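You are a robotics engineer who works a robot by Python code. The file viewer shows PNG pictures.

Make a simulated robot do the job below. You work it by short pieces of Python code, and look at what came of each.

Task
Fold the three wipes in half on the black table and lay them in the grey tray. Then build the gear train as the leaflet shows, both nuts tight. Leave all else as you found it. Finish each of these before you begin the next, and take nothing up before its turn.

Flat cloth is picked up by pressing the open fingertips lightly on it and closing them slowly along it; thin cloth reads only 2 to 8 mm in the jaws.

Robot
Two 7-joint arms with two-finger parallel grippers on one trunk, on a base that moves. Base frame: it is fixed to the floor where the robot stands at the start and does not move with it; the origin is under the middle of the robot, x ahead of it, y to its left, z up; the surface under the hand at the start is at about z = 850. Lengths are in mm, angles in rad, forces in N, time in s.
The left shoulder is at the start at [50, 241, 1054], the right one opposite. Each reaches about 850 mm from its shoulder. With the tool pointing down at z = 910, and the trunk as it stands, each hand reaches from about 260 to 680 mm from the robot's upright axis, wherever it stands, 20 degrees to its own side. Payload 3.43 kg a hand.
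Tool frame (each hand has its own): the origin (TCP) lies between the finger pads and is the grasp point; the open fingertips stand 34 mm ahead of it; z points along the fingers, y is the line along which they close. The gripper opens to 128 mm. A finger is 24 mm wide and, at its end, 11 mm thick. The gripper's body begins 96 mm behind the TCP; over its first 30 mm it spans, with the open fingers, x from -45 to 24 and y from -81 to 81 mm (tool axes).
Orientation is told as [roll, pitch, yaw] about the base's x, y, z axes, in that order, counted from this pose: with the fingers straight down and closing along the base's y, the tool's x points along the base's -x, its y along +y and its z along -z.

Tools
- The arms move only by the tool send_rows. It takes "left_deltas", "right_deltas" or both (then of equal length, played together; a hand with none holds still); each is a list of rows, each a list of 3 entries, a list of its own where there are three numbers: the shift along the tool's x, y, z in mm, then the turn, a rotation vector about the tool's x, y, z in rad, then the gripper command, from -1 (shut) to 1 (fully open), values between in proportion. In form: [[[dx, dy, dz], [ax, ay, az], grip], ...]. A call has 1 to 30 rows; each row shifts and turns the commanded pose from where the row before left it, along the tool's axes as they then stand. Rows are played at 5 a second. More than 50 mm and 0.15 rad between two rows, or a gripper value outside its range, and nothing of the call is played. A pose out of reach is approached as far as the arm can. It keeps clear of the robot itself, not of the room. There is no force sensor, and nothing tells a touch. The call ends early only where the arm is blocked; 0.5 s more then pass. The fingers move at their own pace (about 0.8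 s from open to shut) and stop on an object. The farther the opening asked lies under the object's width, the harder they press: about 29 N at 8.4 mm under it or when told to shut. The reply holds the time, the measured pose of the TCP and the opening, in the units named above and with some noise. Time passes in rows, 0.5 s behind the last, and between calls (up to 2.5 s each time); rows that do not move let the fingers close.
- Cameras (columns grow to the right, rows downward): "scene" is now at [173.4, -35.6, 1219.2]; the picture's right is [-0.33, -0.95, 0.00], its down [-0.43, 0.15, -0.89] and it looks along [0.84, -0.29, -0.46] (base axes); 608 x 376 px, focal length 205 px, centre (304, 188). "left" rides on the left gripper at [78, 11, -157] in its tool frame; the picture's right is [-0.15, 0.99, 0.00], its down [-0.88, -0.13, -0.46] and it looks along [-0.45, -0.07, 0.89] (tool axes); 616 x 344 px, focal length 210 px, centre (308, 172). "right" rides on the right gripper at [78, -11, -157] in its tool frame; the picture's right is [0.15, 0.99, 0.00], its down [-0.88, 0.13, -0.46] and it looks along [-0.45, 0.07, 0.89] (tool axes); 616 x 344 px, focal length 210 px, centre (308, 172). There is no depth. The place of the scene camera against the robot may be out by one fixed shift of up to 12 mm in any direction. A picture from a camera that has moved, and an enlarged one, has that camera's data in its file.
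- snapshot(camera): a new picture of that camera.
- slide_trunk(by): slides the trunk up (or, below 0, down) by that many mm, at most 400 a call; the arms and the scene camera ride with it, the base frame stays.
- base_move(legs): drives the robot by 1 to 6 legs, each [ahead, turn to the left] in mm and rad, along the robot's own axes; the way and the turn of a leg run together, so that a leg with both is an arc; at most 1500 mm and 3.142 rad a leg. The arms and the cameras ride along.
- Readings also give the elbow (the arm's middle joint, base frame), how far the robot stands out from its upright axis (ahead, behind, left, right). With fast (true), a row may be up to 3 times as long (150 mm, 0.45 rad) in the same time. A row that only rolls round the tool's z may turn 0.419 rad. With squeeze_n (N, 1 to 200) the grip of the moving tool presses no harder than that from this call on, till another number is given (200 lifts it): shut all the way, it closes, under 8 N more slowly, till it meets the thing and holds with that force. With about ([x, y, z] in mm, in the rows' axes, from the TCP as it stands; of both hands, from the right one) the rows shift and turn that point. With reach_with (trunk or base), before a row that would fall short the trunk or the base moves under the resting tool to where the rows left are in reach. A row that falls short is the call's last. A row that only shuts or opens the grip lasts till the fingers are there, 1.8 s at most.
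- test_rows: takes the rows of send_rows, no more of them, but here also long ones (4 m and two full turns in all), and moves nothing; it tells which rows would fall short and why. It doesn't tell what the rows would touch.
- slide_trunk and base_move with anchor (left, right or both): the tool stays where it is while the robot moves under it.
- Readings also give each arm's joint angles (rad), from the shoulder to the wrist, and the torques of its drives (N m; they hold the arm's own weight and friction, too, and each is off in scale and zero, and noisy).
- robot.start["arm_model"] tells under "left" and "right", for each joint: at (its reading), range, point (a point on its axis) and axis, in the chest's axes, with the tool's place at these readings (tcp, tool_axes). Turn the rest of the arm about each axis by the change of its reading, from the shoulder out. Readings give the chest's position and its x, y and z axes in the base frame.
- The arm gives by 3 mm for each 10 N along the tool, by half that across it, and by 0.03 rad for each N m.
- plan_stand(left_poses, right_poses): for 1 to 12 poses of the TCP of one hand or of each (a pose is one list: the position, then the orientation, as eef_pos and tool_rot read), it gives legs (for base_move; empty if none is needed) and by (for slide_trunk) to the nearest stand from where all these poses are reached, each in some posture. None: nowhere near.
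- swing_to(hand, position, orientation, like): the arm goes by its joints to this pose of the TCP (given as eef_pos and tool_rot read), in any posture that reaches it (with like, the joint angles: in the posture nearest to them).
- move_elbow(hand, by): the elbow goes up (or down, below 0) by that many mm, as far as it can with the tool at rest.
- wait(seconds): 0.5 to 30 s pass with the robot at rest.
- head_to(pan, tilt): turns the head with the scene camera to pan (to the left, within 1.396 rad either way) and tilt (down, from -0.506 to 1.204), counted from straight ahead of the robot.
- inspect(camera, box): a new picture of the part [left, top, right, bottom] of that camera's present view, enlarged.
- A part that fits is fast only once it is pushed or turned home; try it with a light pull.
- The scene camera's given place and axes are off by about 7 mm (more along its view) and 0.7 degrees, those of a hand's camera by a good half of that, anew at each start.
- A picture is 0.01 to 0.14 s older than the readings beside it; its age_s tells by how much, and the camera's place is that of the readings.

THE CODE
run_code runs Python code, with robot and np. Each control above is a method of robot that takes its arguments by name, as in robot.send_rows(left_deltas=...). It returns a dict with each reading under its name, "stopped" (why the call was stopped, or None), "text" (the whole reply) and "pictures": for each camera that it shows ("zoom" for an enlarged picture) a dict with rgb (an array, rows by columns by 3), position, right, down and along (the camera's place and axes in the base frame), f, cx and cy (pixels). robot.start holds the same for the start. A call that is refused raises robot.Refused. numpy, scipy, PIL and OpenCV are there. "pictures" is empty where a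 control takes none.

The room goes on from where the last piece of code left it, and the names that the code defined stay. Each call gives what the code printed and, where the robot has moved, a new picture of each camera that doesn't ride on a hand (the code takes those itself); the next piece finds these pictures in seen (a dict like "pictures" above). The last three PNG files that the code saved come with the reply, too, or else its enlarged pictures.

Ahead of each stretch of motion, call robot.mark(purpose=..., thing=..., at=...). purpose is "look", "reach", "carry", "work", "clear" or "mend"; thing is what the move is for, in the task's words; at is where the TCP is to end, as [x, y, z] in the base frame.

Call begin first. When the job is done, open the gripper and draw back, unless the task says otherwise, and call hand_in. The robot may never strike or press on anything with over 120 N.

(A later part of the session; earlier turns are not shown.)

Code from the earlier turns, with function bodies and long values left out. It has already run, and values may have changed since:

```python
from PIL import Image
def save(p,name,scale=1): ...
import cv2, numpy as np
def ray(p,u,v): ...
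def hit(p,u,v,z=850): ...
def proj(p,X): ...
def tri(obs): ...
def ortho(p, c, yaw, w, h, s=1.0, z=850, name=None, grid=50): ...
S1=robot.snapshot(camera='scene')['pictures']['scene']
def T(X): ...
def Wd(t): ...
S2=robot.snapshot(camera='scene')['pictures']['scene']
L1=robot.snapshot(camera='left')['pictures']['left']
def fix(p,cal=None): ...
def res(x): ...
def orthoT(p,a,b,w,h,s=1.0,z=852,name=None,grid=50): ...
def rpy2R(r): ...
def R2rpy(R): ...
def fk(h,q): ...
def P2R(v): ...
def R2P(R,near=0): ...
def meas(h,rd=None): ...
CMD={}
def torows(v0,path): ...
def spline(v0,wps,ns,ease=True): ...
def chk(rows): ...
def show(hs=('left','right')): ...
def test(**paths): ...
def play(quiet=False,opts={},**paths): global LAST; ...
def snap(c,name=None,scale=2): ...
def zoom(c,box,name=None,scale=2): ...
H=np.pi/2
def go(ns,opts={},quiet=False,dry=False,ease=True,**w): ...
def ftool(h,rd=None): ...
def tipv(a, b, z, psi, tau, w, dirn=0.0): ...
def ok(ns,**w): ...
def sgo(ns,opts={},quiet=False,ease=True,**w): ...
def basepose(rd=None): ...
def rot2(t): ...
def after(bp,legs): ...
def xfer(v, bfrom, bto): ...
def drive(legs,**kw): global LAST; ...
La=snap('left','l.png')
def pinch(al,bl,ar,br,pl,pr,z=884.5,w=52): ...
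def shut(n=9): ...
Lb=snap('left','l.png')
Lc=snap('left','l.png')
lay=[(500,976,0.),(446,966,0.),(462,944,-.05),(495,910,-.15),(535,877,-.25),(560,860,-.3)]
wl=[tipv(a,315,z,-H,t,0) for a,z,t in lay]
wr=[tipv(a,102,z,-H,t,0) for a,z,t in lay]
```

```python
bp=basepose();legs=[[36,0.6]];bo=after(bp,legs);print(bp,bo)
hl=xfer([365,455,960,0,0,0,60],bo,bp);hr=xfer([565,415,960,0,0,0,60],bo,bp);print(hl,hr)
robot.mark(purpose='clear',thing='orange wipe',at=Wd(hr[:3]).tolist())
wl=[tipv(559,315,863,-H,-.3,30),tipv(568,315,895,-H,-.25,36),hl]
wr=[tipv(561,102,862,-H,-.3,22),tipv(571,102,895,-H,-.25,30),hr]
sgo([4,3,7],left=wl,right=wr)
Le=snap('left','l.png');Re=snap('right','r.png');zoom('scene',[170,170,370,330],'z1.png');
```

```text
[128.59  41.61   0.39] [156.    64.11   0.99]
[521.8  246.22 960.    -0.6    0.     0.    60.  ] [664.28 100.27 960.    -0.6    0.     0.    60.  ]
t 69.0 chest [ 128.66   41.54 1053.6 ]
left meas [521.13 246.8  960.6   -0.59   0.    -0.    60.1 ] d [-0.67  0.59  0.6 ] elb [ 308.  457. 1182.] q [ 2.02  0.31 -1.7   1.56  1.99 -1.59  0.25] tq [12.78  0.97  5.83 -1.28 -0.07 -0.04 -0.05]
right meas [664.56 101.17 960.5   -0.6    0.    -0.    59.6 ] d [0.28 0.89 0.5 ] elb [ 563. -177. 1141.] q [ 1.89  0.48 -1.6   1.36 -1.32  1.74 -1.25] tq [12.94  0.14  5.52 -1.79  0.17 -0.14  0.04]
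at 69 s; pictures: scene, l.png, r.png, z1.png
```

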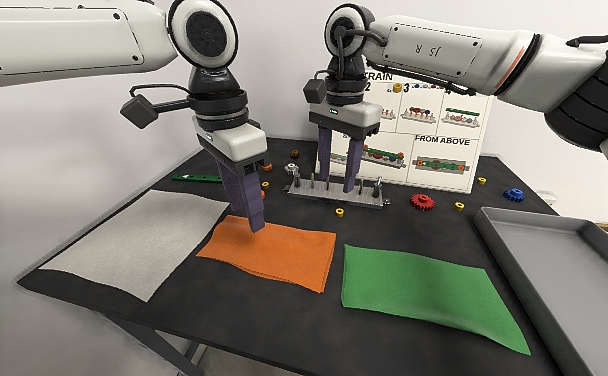

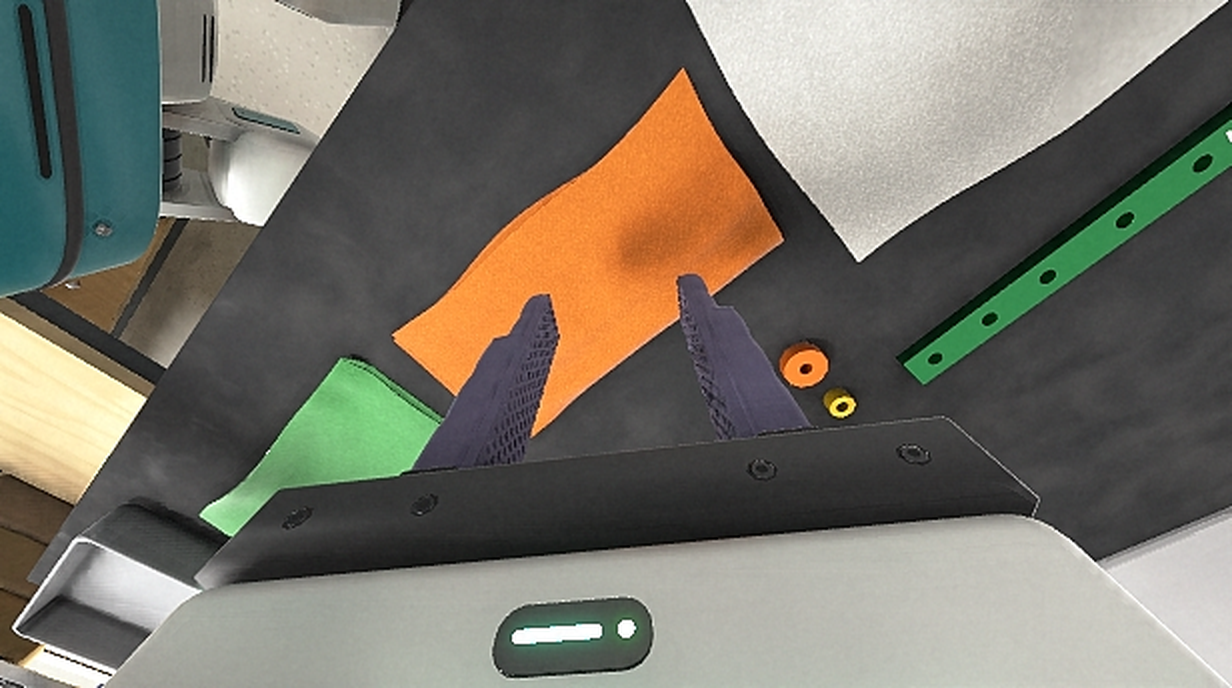

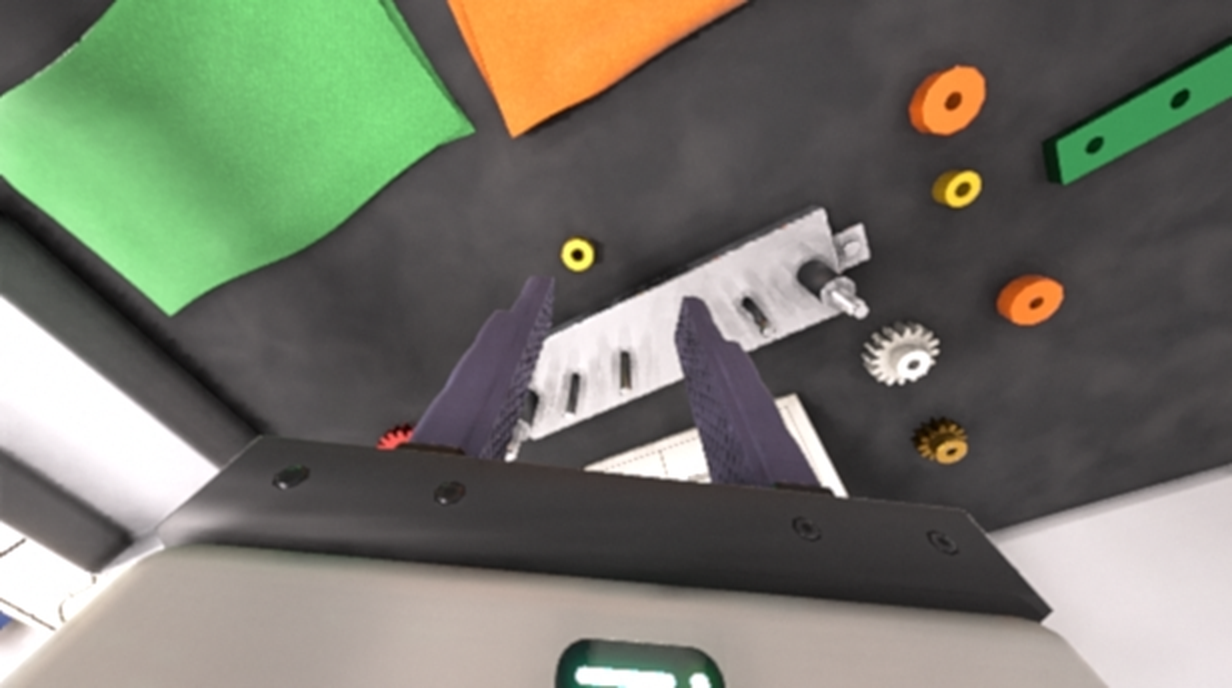

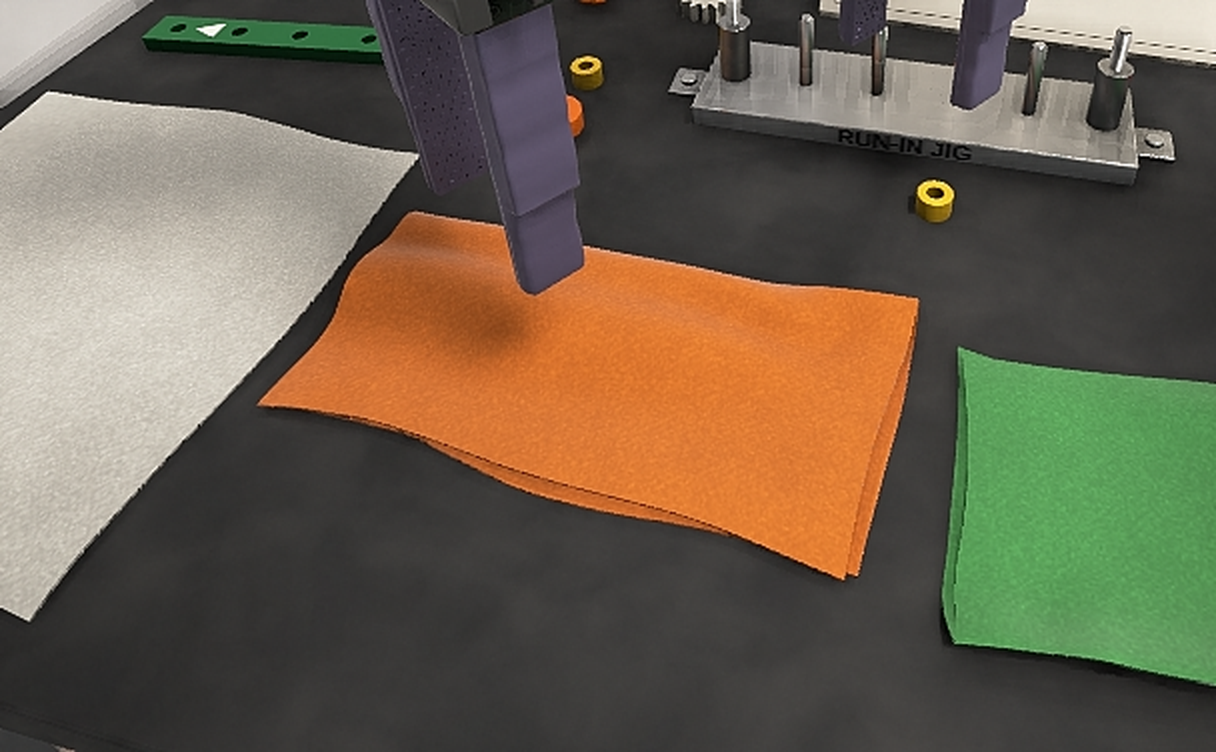

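```python
robot.mark(purpose='reach',thing='white wipe',at=Wd([608,482,885]).tolist())
drive(legs)
sgo([5],left=[[398,485,925,0,0,0,60]],right=[[610,482,925,0,0,0,60]])
Lf=snap('left','l.png');Rf=snap('right','r.png')
a=orthoT(Lf,505,485,330,330,2,z=853);b=orthoT(Rf,505,485,330,330,2,z=853)
Image.fromarray(np.hstack([a,b])).save('o0.png')
```

```text
left ride err [-0.36 -0.3   0.5   0.01  0.    0.  ]
right ride err [-0.01  1.1   0.5   0.01  0.    0.  ]
base [155.99  63.76   0.98] want [156.07  64.04   0.99] None z 1053.6 [590.0, 280.0, 380.0, 430.0]
t 72.6 chest [ 155.92   63.98 1053.6 ]
left meas [397.77 485.37 925.6    0.     0.     0.    60.1 ] d [-0.23  0.37  0.6 ] elb [  99.  508. 1157.] q [ 1.93  0.24 -1.73  1.39  1.92 -1.57  0.14] tq [13.88  0.6   5.57 -0.77 -0.17  0.13  0.03]
right meas [609.19 483.39 925.4    0.     0.     0.    60.5 ] d [-0.81  1.39  0.4 ] elb [ 600.  186. 1119.] q [ 1.79  0.26 -1.64  0.88 -1.4   1.7  -1.54] tq [15.26  1.24  4.28 -0.84  0.05 -0.27  0.07]
at 73 s; pictures: scene, l.png, r.png, o0.png
```

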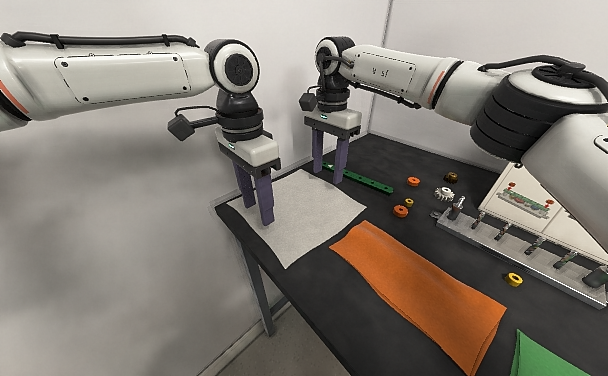

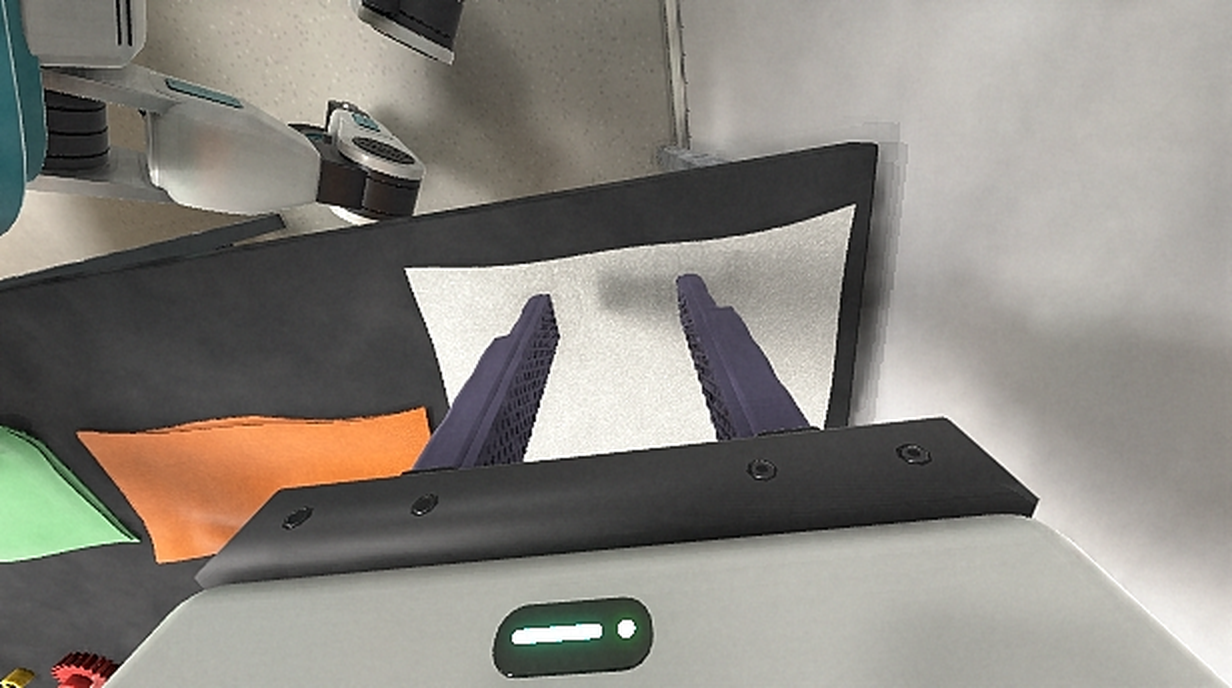

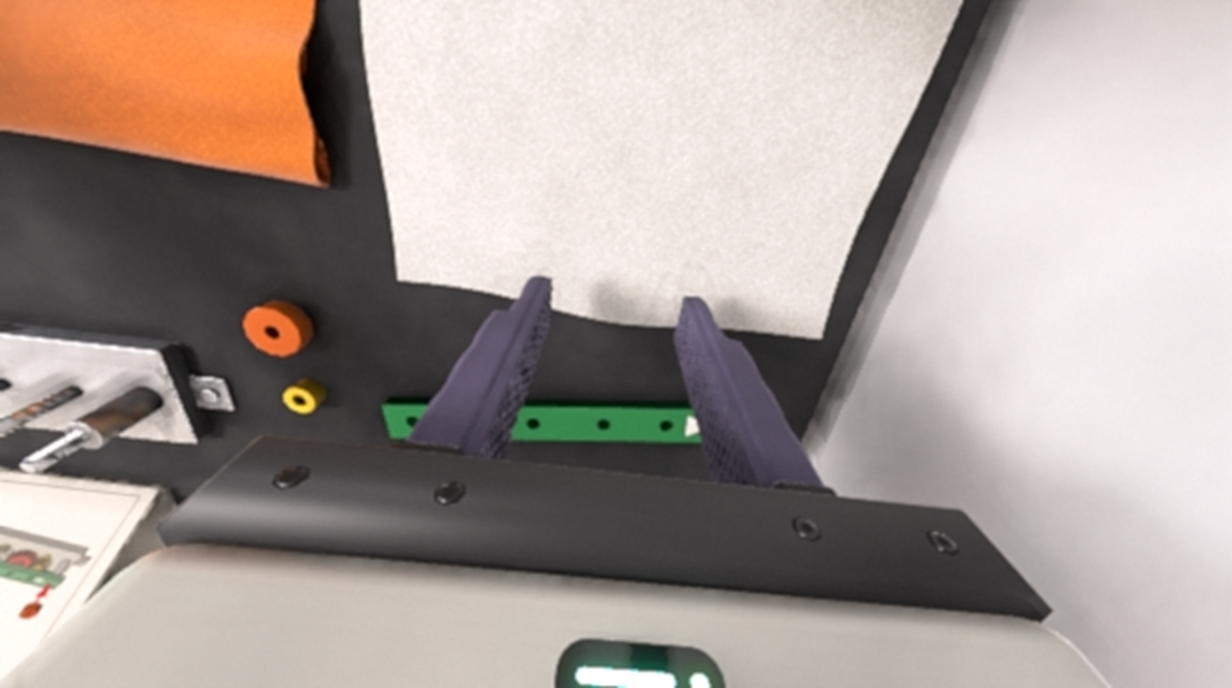

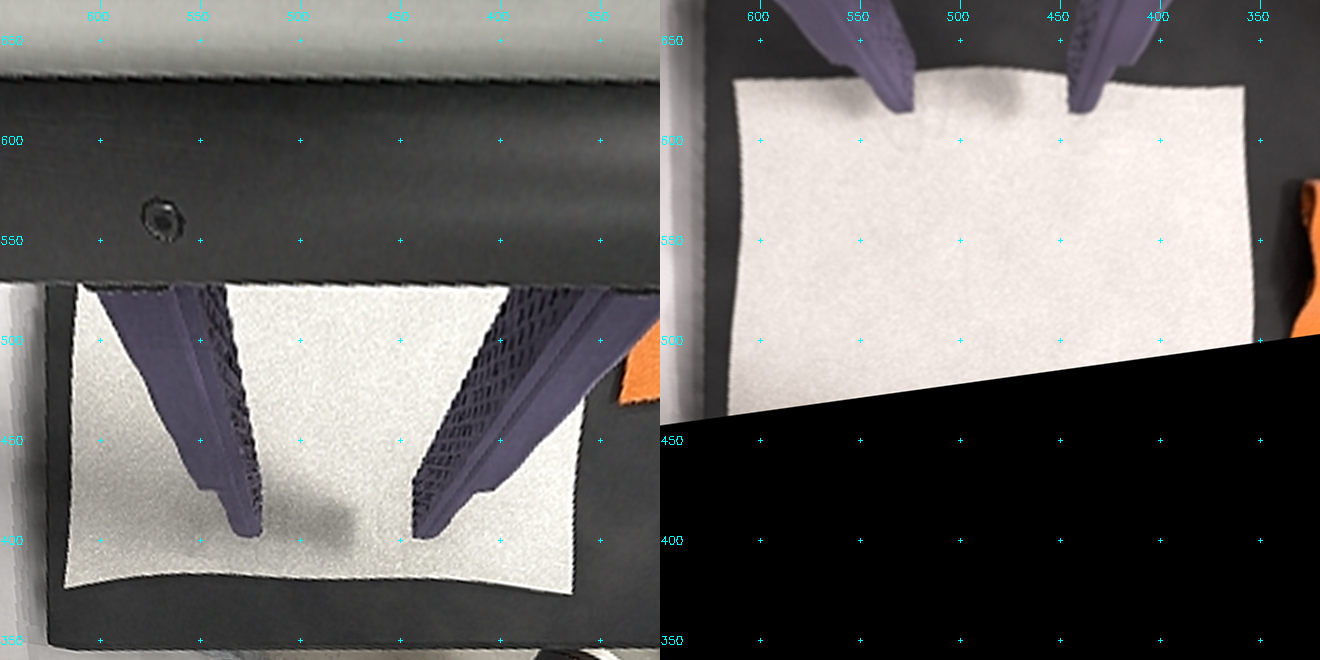

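```python
def shut(n=9,dz=-0.6):
    w={h:[np.r_[CMD[h][:2],CMD[h][2]+dz,CMD[h][3:6],0],np.r_[CMD[h][:2],CMD[h][2],CMD[h][3:6],0]] for h in CMD}
    go([n,2],ease=False,**w)
pinch(400,491.5,615,485.5,0,0)
robot.mark(purpose='work',thing='white wipe',at=Wd([615,485,885]).tolist())
shut()
Lb=snap('left','l.png');Rb=snap('right','r.png')
a=orthoT(Lb,505,485,330,330,2,z=853);b=orthoT(Rb,505,485,330,330,2,z=853)
Image.fromarray(np.hstack([a,b])).save('o0.png')
```

```text
t 74.5 chest [ 155.78   63.7  1052.7 ]
left meas [399.14 491.43 886.1    0.01   0.     0.    50.4 ] d [-0.85 -0.07  1.6 ] elb [ 100.  514. 1140.] q [ 1.87  0.24 -1.78  1.41  1.88 -1.49  0.15] tq [13.21  0.33  4.97 -0.42 -0.09  0.05 -0.01]
right meas [614.42 487.47 885.9    0.    -0.     0.    51.9 ] d [-0.58  1.97  1.4 ] elb [ 602.  188. 1099.] q [ 1.73  0.26 -1.66  0.88 -1.42  1.64 -1.55] tq [14.27  0.19  4.14 -0.5   0.29 -0.1   0.01]
t 78.9 chest [ 155.7    63.63 1052.6 ]
left meas [398.87 491.86 886.1    0.01   0.    -0.01   2.3 ] d [-1.13  0.36  1.6 ] elb [  98.  515. 1139.] q [ 1.87  0.25 -1.78  1.41  1.88 -1.49  0.15] tq [13.48  1.43  4.66 -0.17 -0.26 -0.38 -0.04]
right meas [613.85 486.77 886.     0.01   0.     0.     2.5 ] d [-1.16  1.27  1.5 ] elb [ 604.  187. 1099.] q [ 1.73  0.27 -1.65  0.89 -1.42  1.64 -1.55] tq [14.17  0.59  3.98 -1.29 -0.15 -0.42 -0.04]
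at 79 s; pictures: scene, l.png, r.png, o0.png
```

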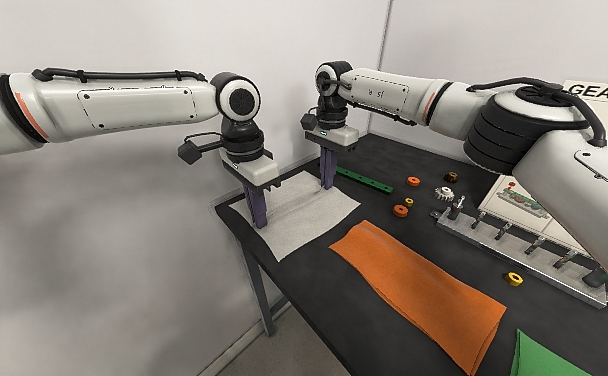

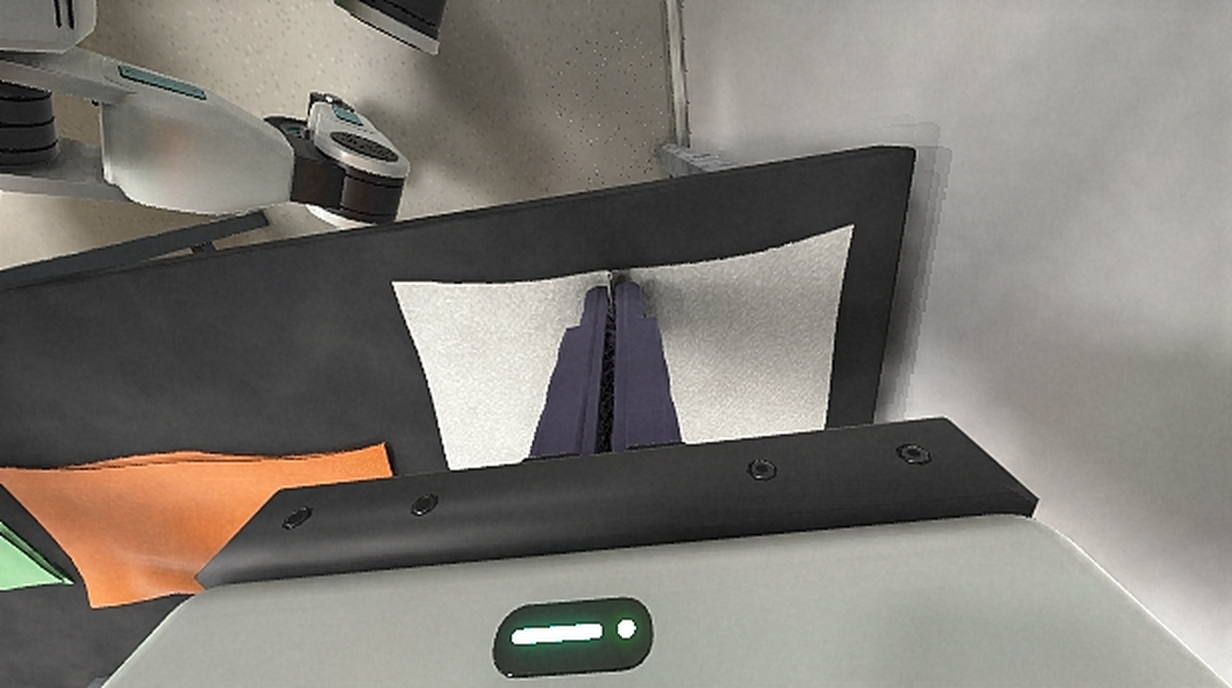

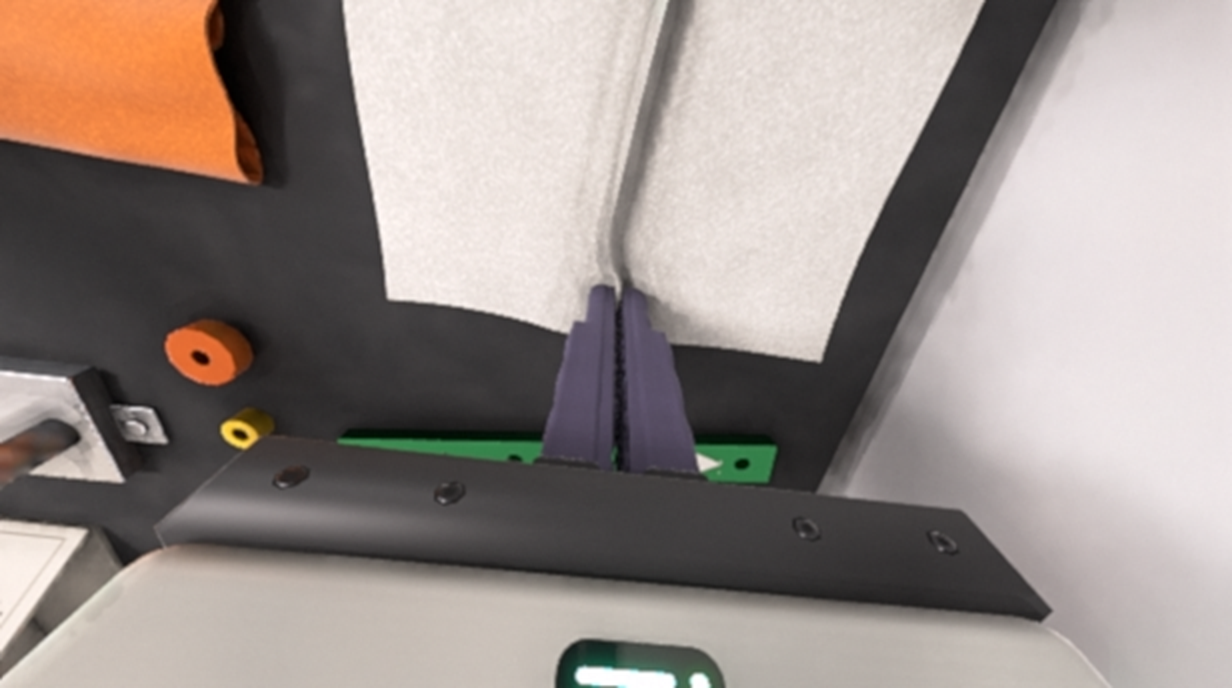

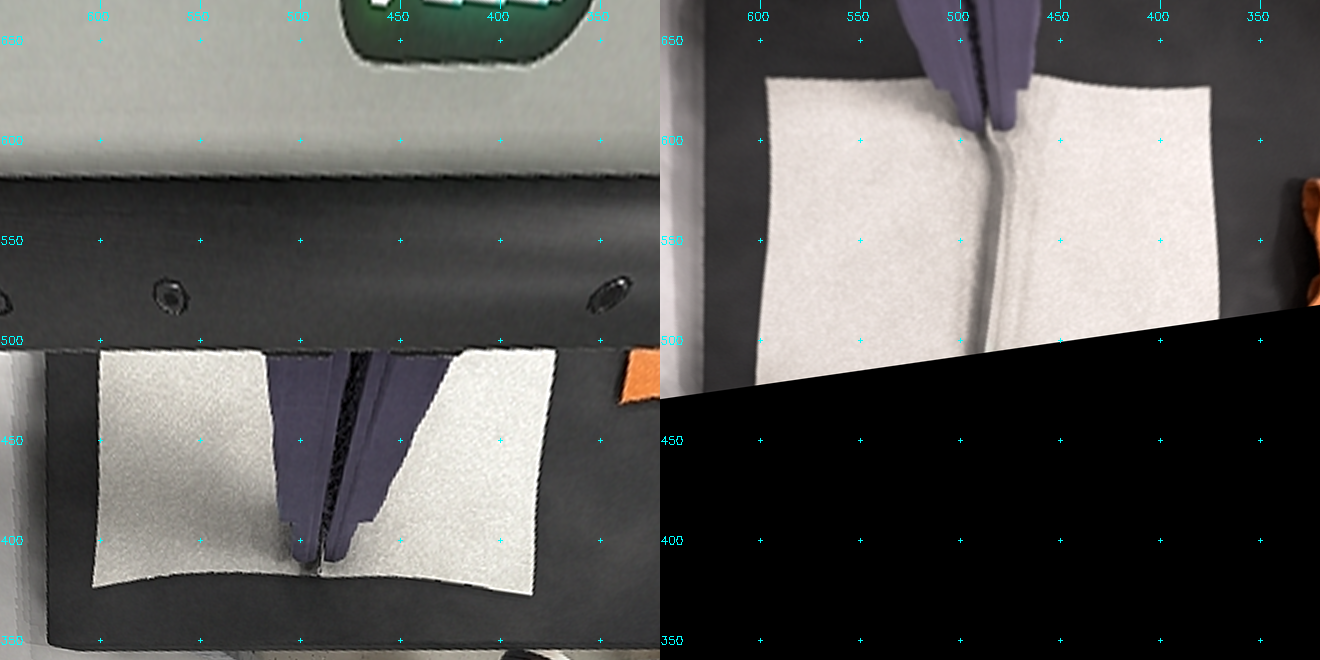

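```python
lay=[(490,862,0.),(490,920,0.),(496,972,0),(490,958,.02),(476,940,.06),(447,908,.15),(410,876,.26),(384,859,.32)]
wl=[tipv(398,b+2,z,0,t,0,H) for b,z,t in lay];wr=[tipv(612,b-3,z,0,t,0,H) for b,z,t in lay]
robot.mark(purpose='work',thing='white wipe',at=Wd(wr[-1][:3]).tolist())
sgo([2,3,5,3,2,3,3,3],left=wl,right=wr)
Ld=snap('left','l.png');Rd=snap('right','r.png');zoom('scene',[210,160,390,280],'z1.png');
```

```text
t 84.0 chest [ 155.99   63.91 1052.6 ]
left meas [397.91 375.96 891.4    0.01   0.32   0.     2.3 ] d [-0.09  0.66  0.13] elb [ 154.  460. 1191.] q [ 2.05 -0.   -1.8   1.74  1.76 -1.49  0.69] tq [11.42  2.82  5.15 -1.14 -0.3  -0.13 -0.03]
right meas [612.14 372.38 891.9    0.01   0.32   0.     2.5 ] d [0.14 2.07 0.63] elb [ 690.    9. 1090.] q [ 1.76  0.92 -1.61  1.83 -1.54  1.34 -1.24] tq [10.51 -0.67  6.18 -1.24 -0.01 -0.42  0.02]
at 84 s; pictures: scene, l.png, r.png, z1.png
```

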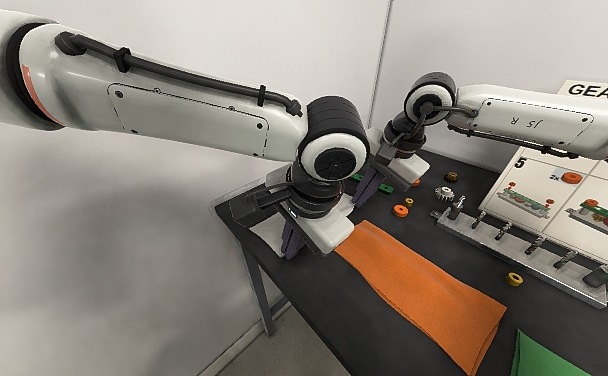

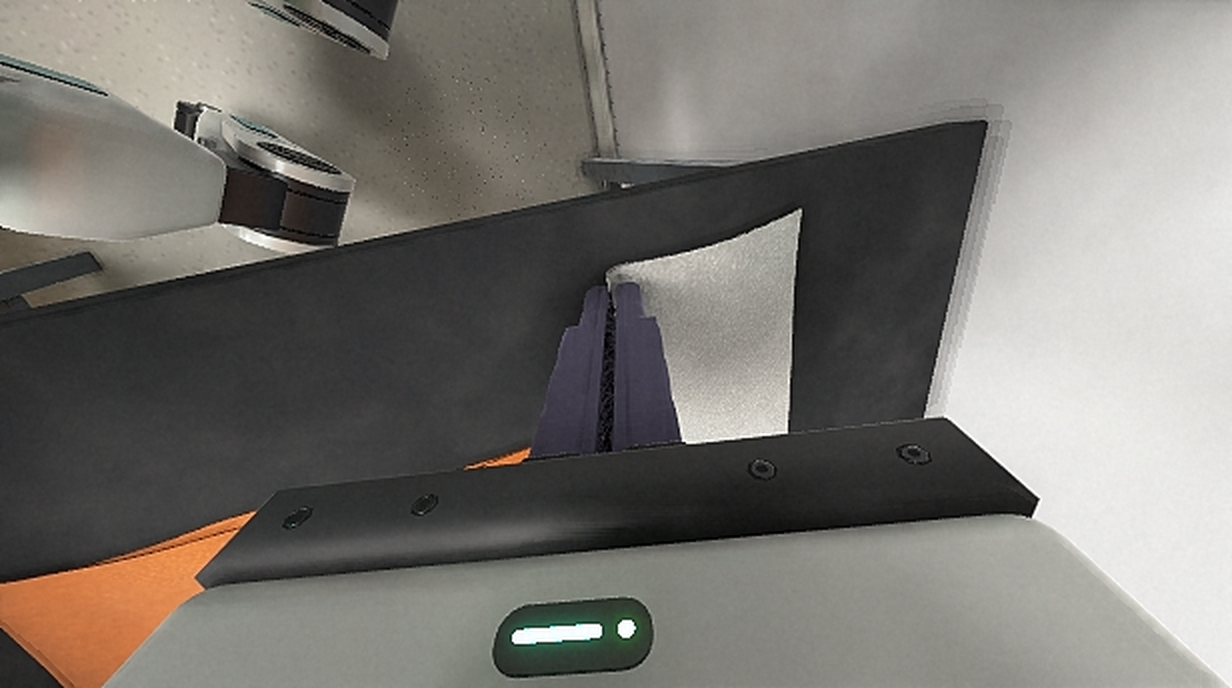

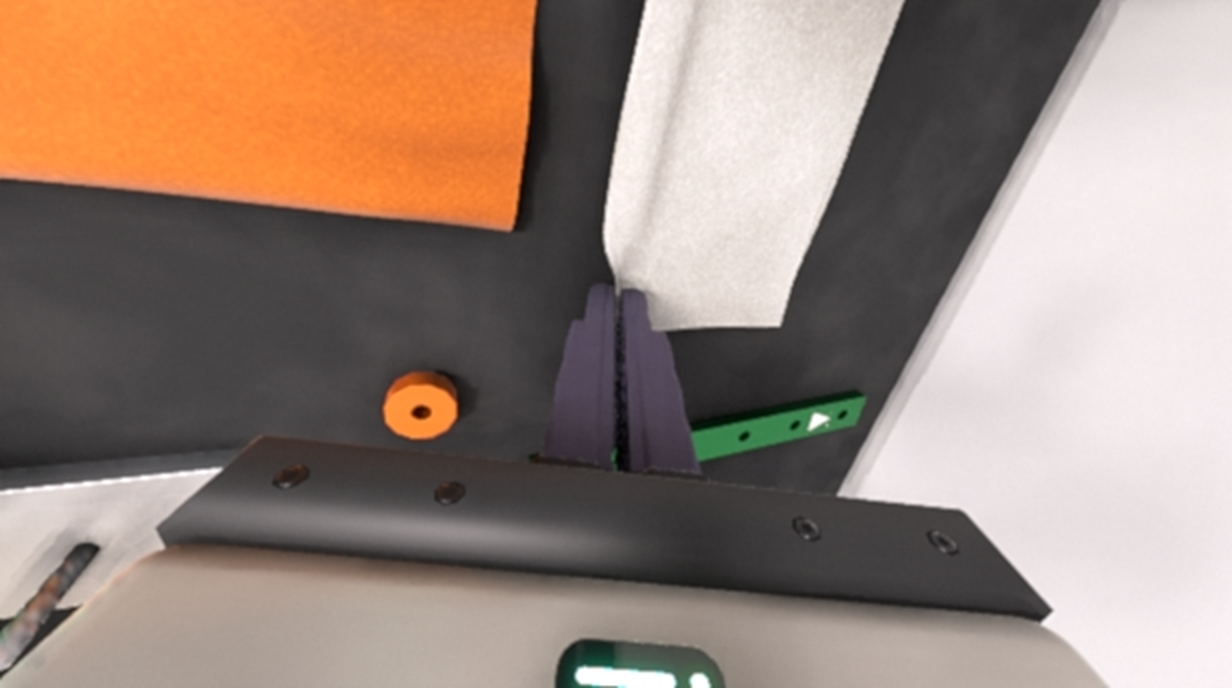

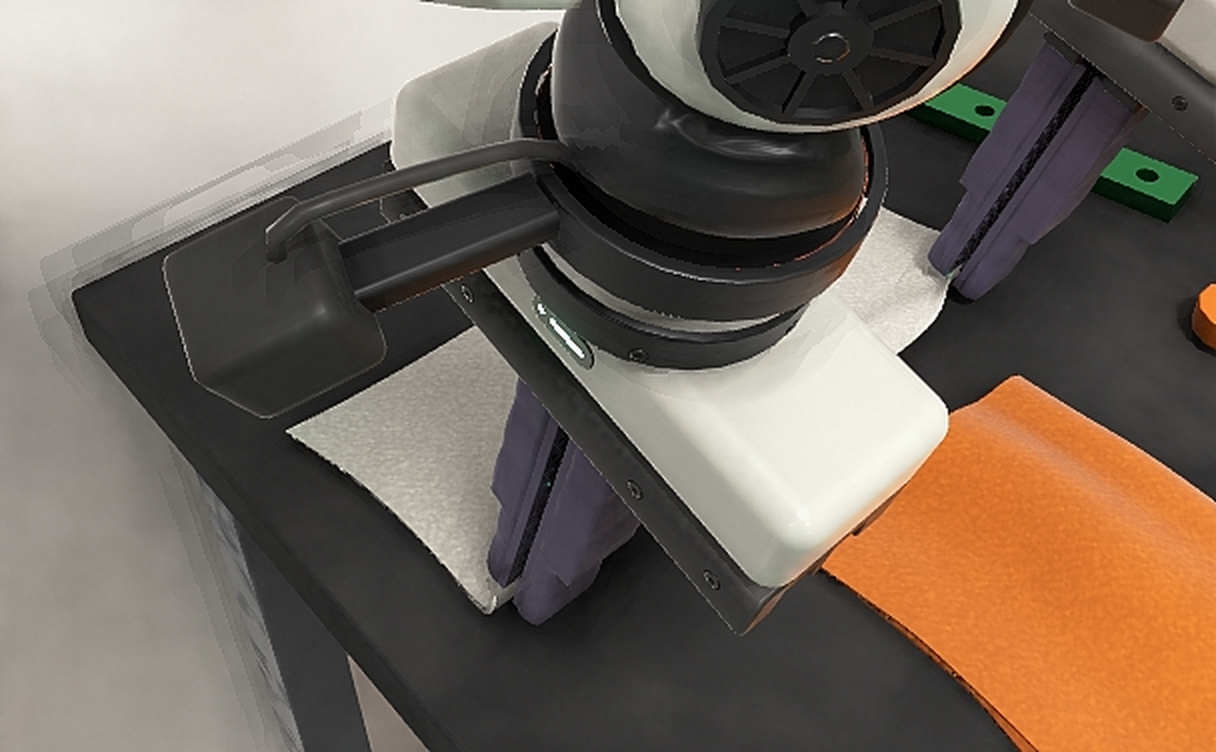

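```python
bp=basepose();legs=[[0,-0.68]];bo=after(bp,legs);print(bp,bo)
hl=xfer([565,312,945,-H,0,0,44],bo,bp);hr=xfer([565,103,945,-H,0,0,44],bo,bp);print(hl,hr)
robot.mark(purpose='clear',thing='white wipe',at=Wd(hr[:3]).tolist())
wl=[tipv(398,385,861,0,.32,22,H),tipv(398,374,895,0,.28,30,H),hl]
wr=[tipv(612,380,861,0,.32,22,H),tipv(612,369,895,0,.28,30,H),hr]
print(ok([4,3,7],left=wl,right=wr))
X,e=tri([(fix(S1),1003/2,292/2),(fix(S2),1112/2,312/2)]);print('conveyor',T(X),e)
X,e=tri([(fix(S1),1066/2,293/2),(fix(S2),1206/2,312/2)]);print('conveyor',T(X),e)
```

```text
[155.99  63.91   0.98] [155.99  63.91   0.3 ]
[318.03 514.   945.    -0.89   0.     0.    44.  ] [449.44 351.49 945.    -0.89   0.     0.    44.  ]
True
conveyor [ 693.24 -895.28  881.55] [array([-1.43,  1.34]), array([ 2.12, -1.48])]
conveyor [ 635.97 -962.05  899.83] [array([-0.16,  0.18]), array([ 0.24, -0.18])]
at 84 s; pictures: scene
```

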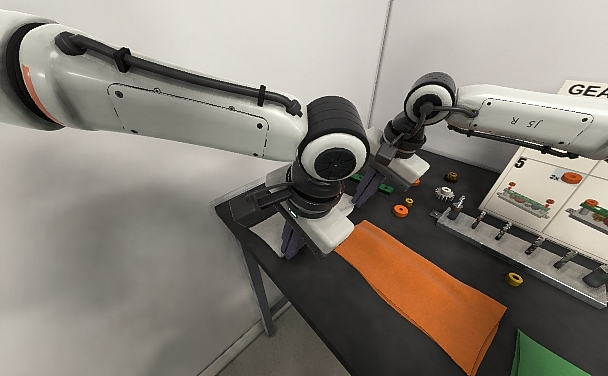

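```python
hl=np.array([385,420,945,-.6,0,0,44.]);hr=np.array([540,285,945,-.6,0,0,44.])
robot.mark(purpose='clear',thing='white wipe',at=Wd(hr[:3]).tolist())
wl[-1]=hl;wr[-1]=hr
sgo([4,3,5],left=wl,right=wr)
Le=snap('left','l.png');Re=snap('right','r.png')
robot.mark(purpose='reach',thing='orange wipe',at=Wd([565,103,885]).tolist())
drive(legs)
sgo([5],left=[[560,312,930,-H,0,0,44]],right=[[560,103,930,-H,0,0,44]])
Lf=snap('left');Rf=snap('right')
a=orthoT(Lf,505,210,330,330,2,z=856);b=orthoT(Rf,505,210,330,330,2,z=856)
Image.fromarray(np.hstack([a,b])).save('o0.png')
```

```text
t 87.9 chest [ 155.99   64.05 1053.8 ]
left meas [384.33 420.54 945.2   -0.59   0.01   0.01  43.5 ] d [-0.67  0.54  0.2 ] elb [  97.  505. 1166.] q [ 1.95  0.23 -1.63  1.58  1.94 -1.6  -0.24] tq [13.41  0.42  5.67 -0.77 -0.17  0.07  0.01]
right meas [540.49 286.49 945.4   -0.59   0.    -0.    47.5 ] d [0.49 1.49 0.4 ] elb [ 679.   22. 1138.] q [ 1.96  0.84 -1.62  1.96 -1.24  1.69 -0.43] tq [ 9.85 -1.34  5.48 -1.68  0.2  -0.07  0.05]
left ride err [0.16 0.5  0.   0.   0.   0.  ]
right ride err [ 1.6   0.88  0.5   0.01  0.   -0.01]
base [155.92  64.12   0.29] want [155.99  64.05   0.3 ] None z 1053.8 [490.0, 280.0, 350.0, 520.0]
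t 91.7 chest [ 155.99   64.05 1054.6 ]
left meas [559.33 312.76 930.1   -1.57  -0.    -0.    43.5 ] d [-0.67  0.76  0.1 ] elb [ 344.  522. 1140.] q [ 1.89  0.55 -1.64  1.67  1.85 -1.64 -0.73] tq [13.58 -1.08  5.78 -0.4  -0.13  0.    0.03]
right meas [559.93 103.41 929.9   -1.57  -0.     0.    43.7 ] d [-0.07  0.41 -0.1 ] elb [ 564. -196. 1154.] q [ 1.93  0.48 -1.63  1.84 -1.23  1.59  0.08] tq [10.67  1.15  5.94 -1.72  0.18 -0.29  0.03]
at 92 s; pictures: scene, l.png, r.png, o0.png
```

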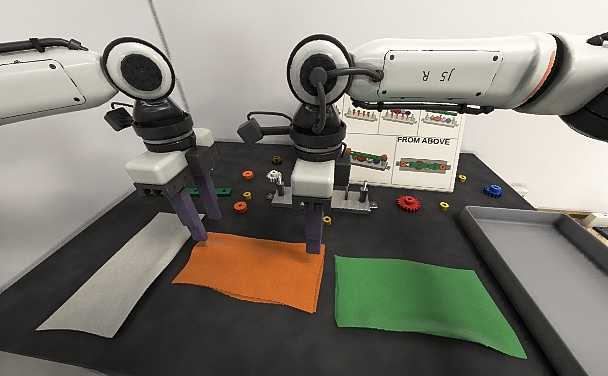

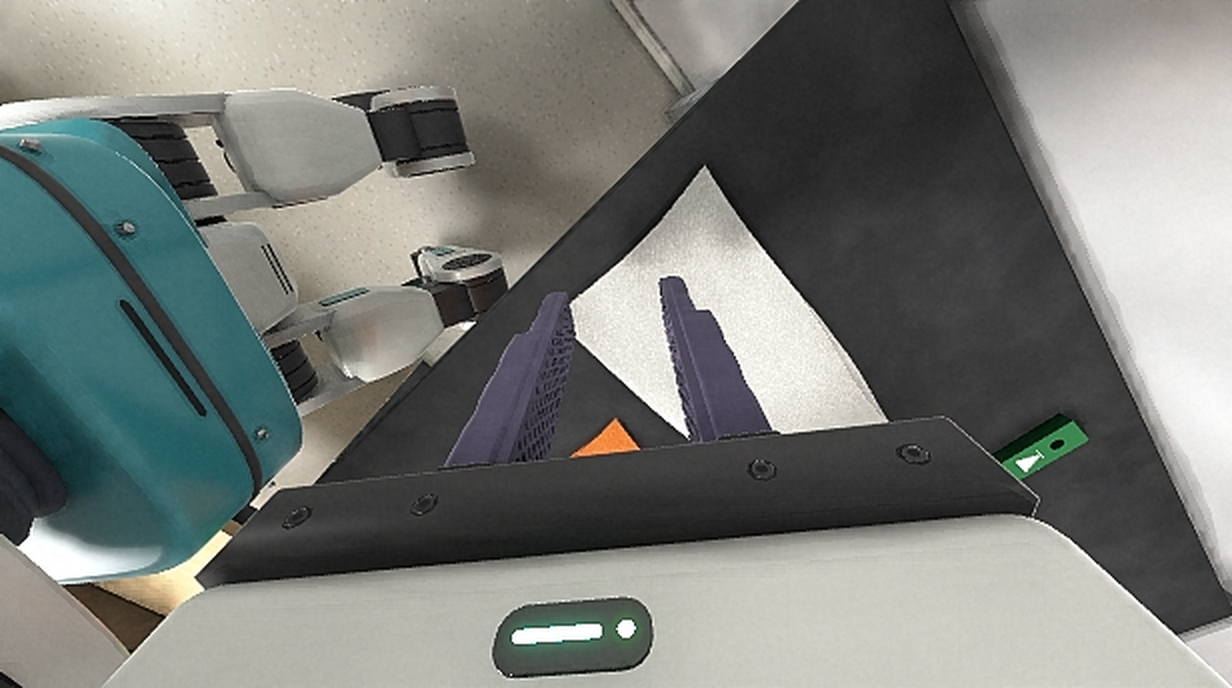

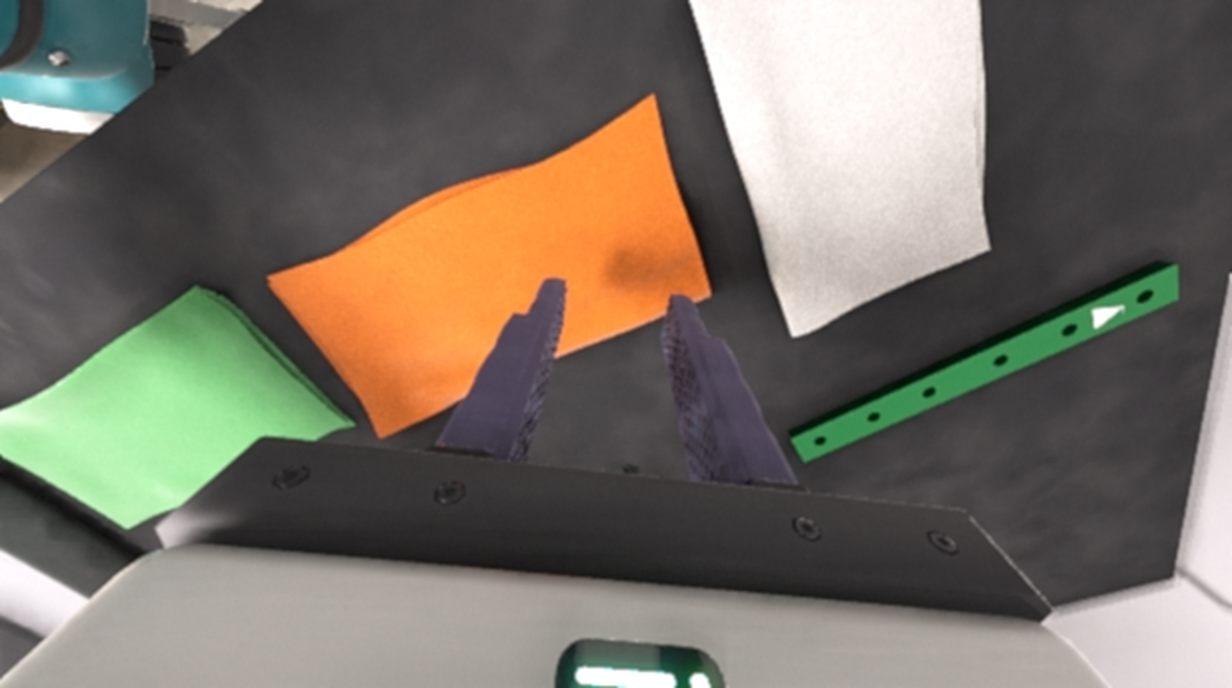

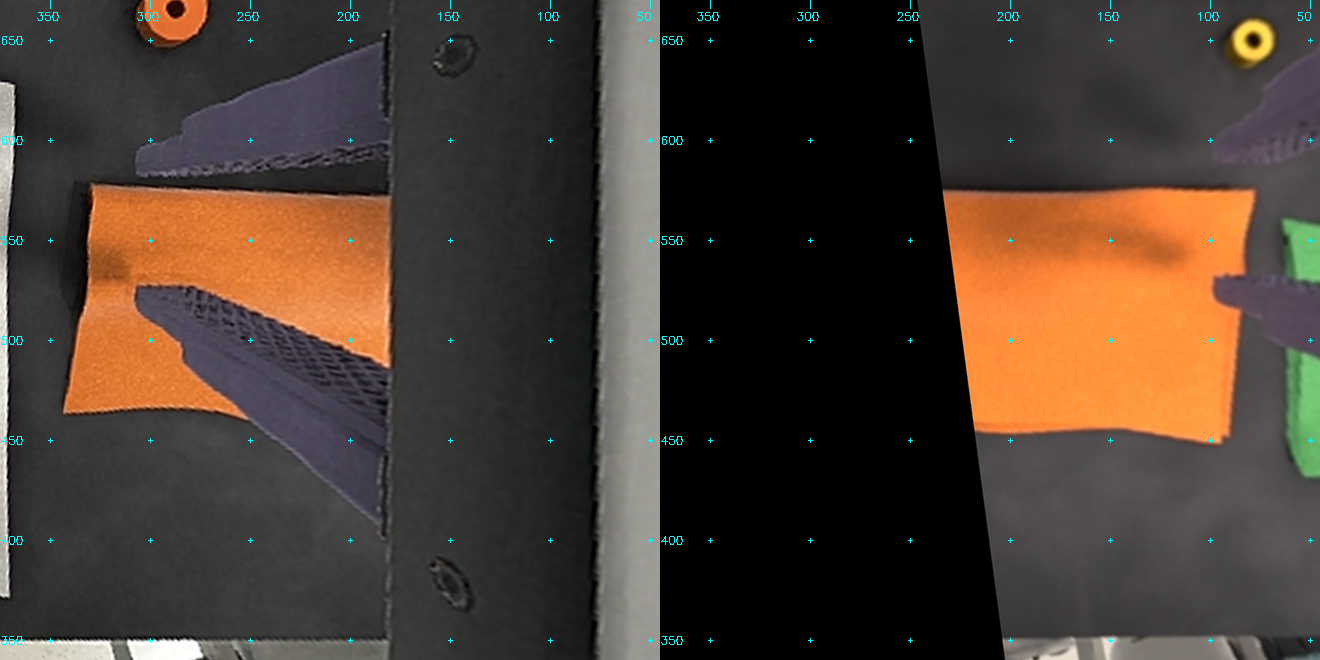

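```python
def crease_grasp(cl,cr,psi,dirn,strip=22,gap=8):
    # cl,cr: points on the crease; dirn: direction from the wipe toward its crease
    d=np.array([np.cos(dirn),np.sin(dirn)]);w=strip+gap
    def P(c,off,z,ww): q=np.array(c)+d*off; return tipv(q[0],q[1],z,psi,-.07,ww,dirn)
    sgo([4,3],left=[P(cl,gap-w/2,866,w),P(cl,gap-w/2,851.8,w)],right=[P(cr,gap-w/2,866,w),P(cr,gap-w/2,851.8,w)])
    return P,w
def crease_shut(P,cl,cr,strip=22):
    go([9,2],ease=False,left=[P(cl,-strip+1.5,852.2,0),P(cl,-strip+1.5,852.6,0)],right=[P(cr,-strip+1.5,852.2,0),P(cr,-strip+1.5,852.6,0)])
cl,cr=(578,310),(576,100)
P,w=crease_grasp(cl,cr,-H,0)
zoom('left',[240,100,380,178],'z1.png');zoom('right',[240,100,380,178],'z2.png');
```

```text
t 93.4 chest [ 155.92   63.98 1054.6 ]
left meas [573.01 310.4  886.7   -1.57   0.01   0.07  30.4 ] d [-0.37  0.4   0.98] elb [ 365.  508. 1118.] q [ 1.8   0.48 -1.68  1.57  1.82 -1.63 -0.78] tq [13.56  0.05  5.91  0.03 -0.11  0.07 -0.05]
right meas [571.04  99.68 886.2   -1.57   0.     0.07  29.6 ] d [-0.34 -0.32  0.48] elb [ 571. -202. 1126.] q [ 1.83  0.5  -1.67  1.81 -1.27  1.54  0.01] tq [10.85  0.3   5.8  -1.36  0.21 -0.16  0.01]
at 94 s; pictures: scene, z1.png, z2.png
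```

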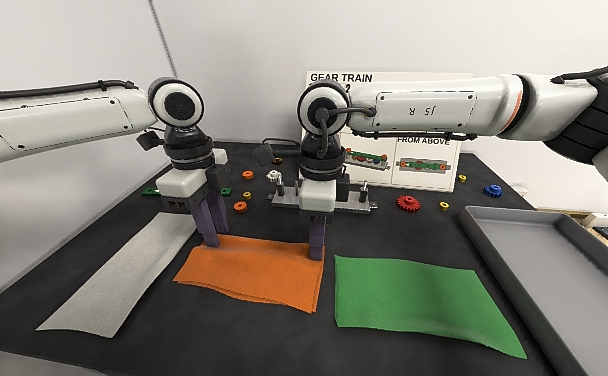

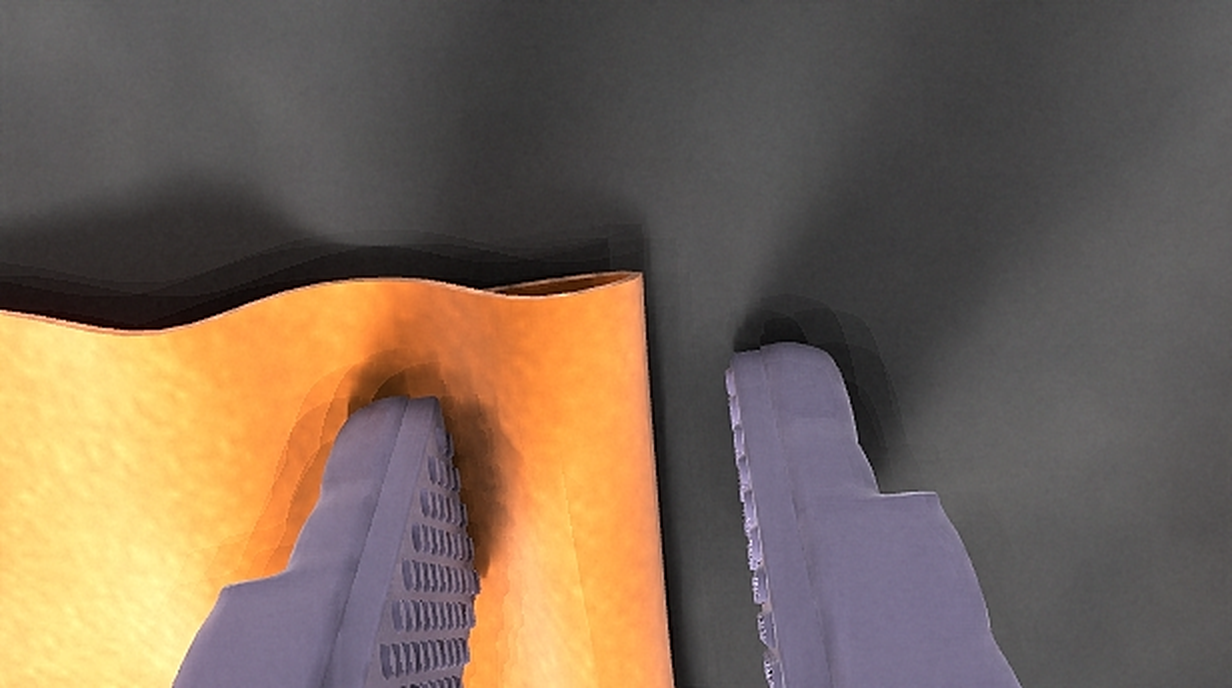

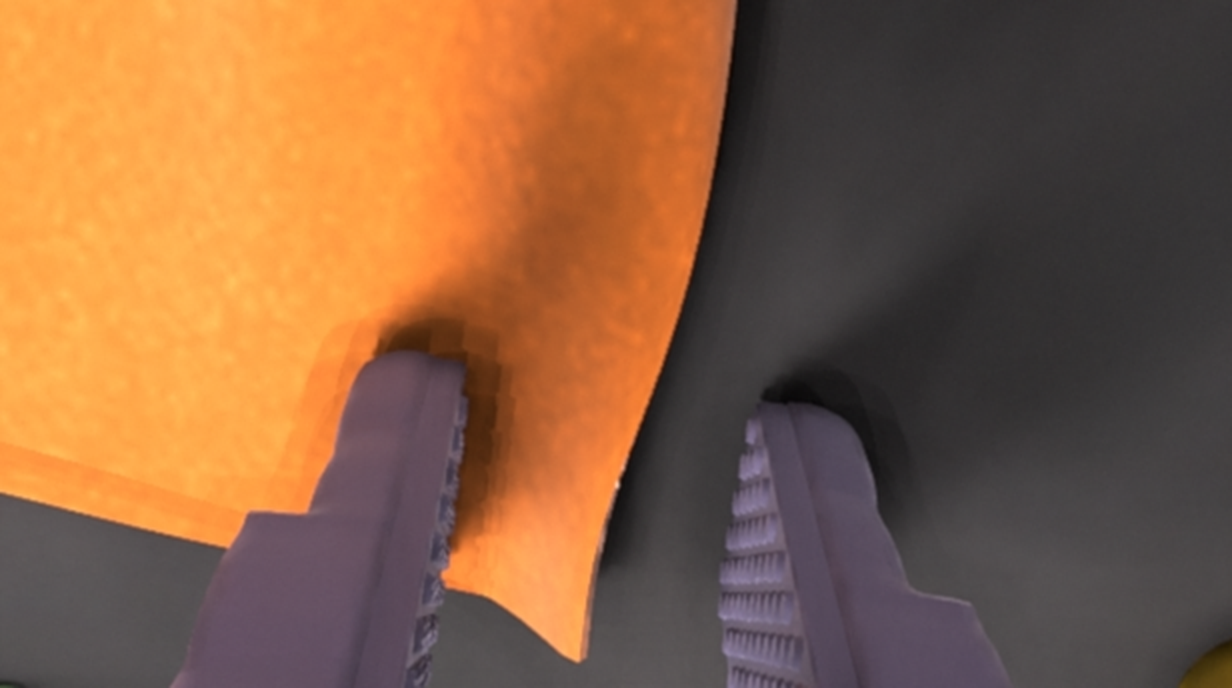

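```python
crease_shut(P,cl,cr)
zoom('left',[240,100,380,178],'z1.png');zoom('right',[240,100,380,178],'z2.png');
```

```text
t 96.4 chest [ 155.99   63.91 1053.3 ]
left meas [559.64 310.42 887.5   -1.57   0.01   0.07   2.5 ] d [-0.23  0.42  0.98] elb [ 357.  516. 1121.] q [ 1.82  0.51 -1.69  1.64  1.83 -1.61 -0.75] tq [13.13 -1.12  5.83 -0.1   0.15 -0.3  -0.09]
right meas [557.96  99.56 886.6   -1.57   0.     0.07   2.5 ] d [ 0.08 -0.44  0.08] elb [ 571. -201. 1130.] q [ 1.85  0.5  -1.68  1.85 -1.25  1.52  0.05] tq [10.42  1.09  5.68 -1.34  0.34 -0.15 -0.01]
at 96 s; pictures: scene, z1.png, z2.png
```

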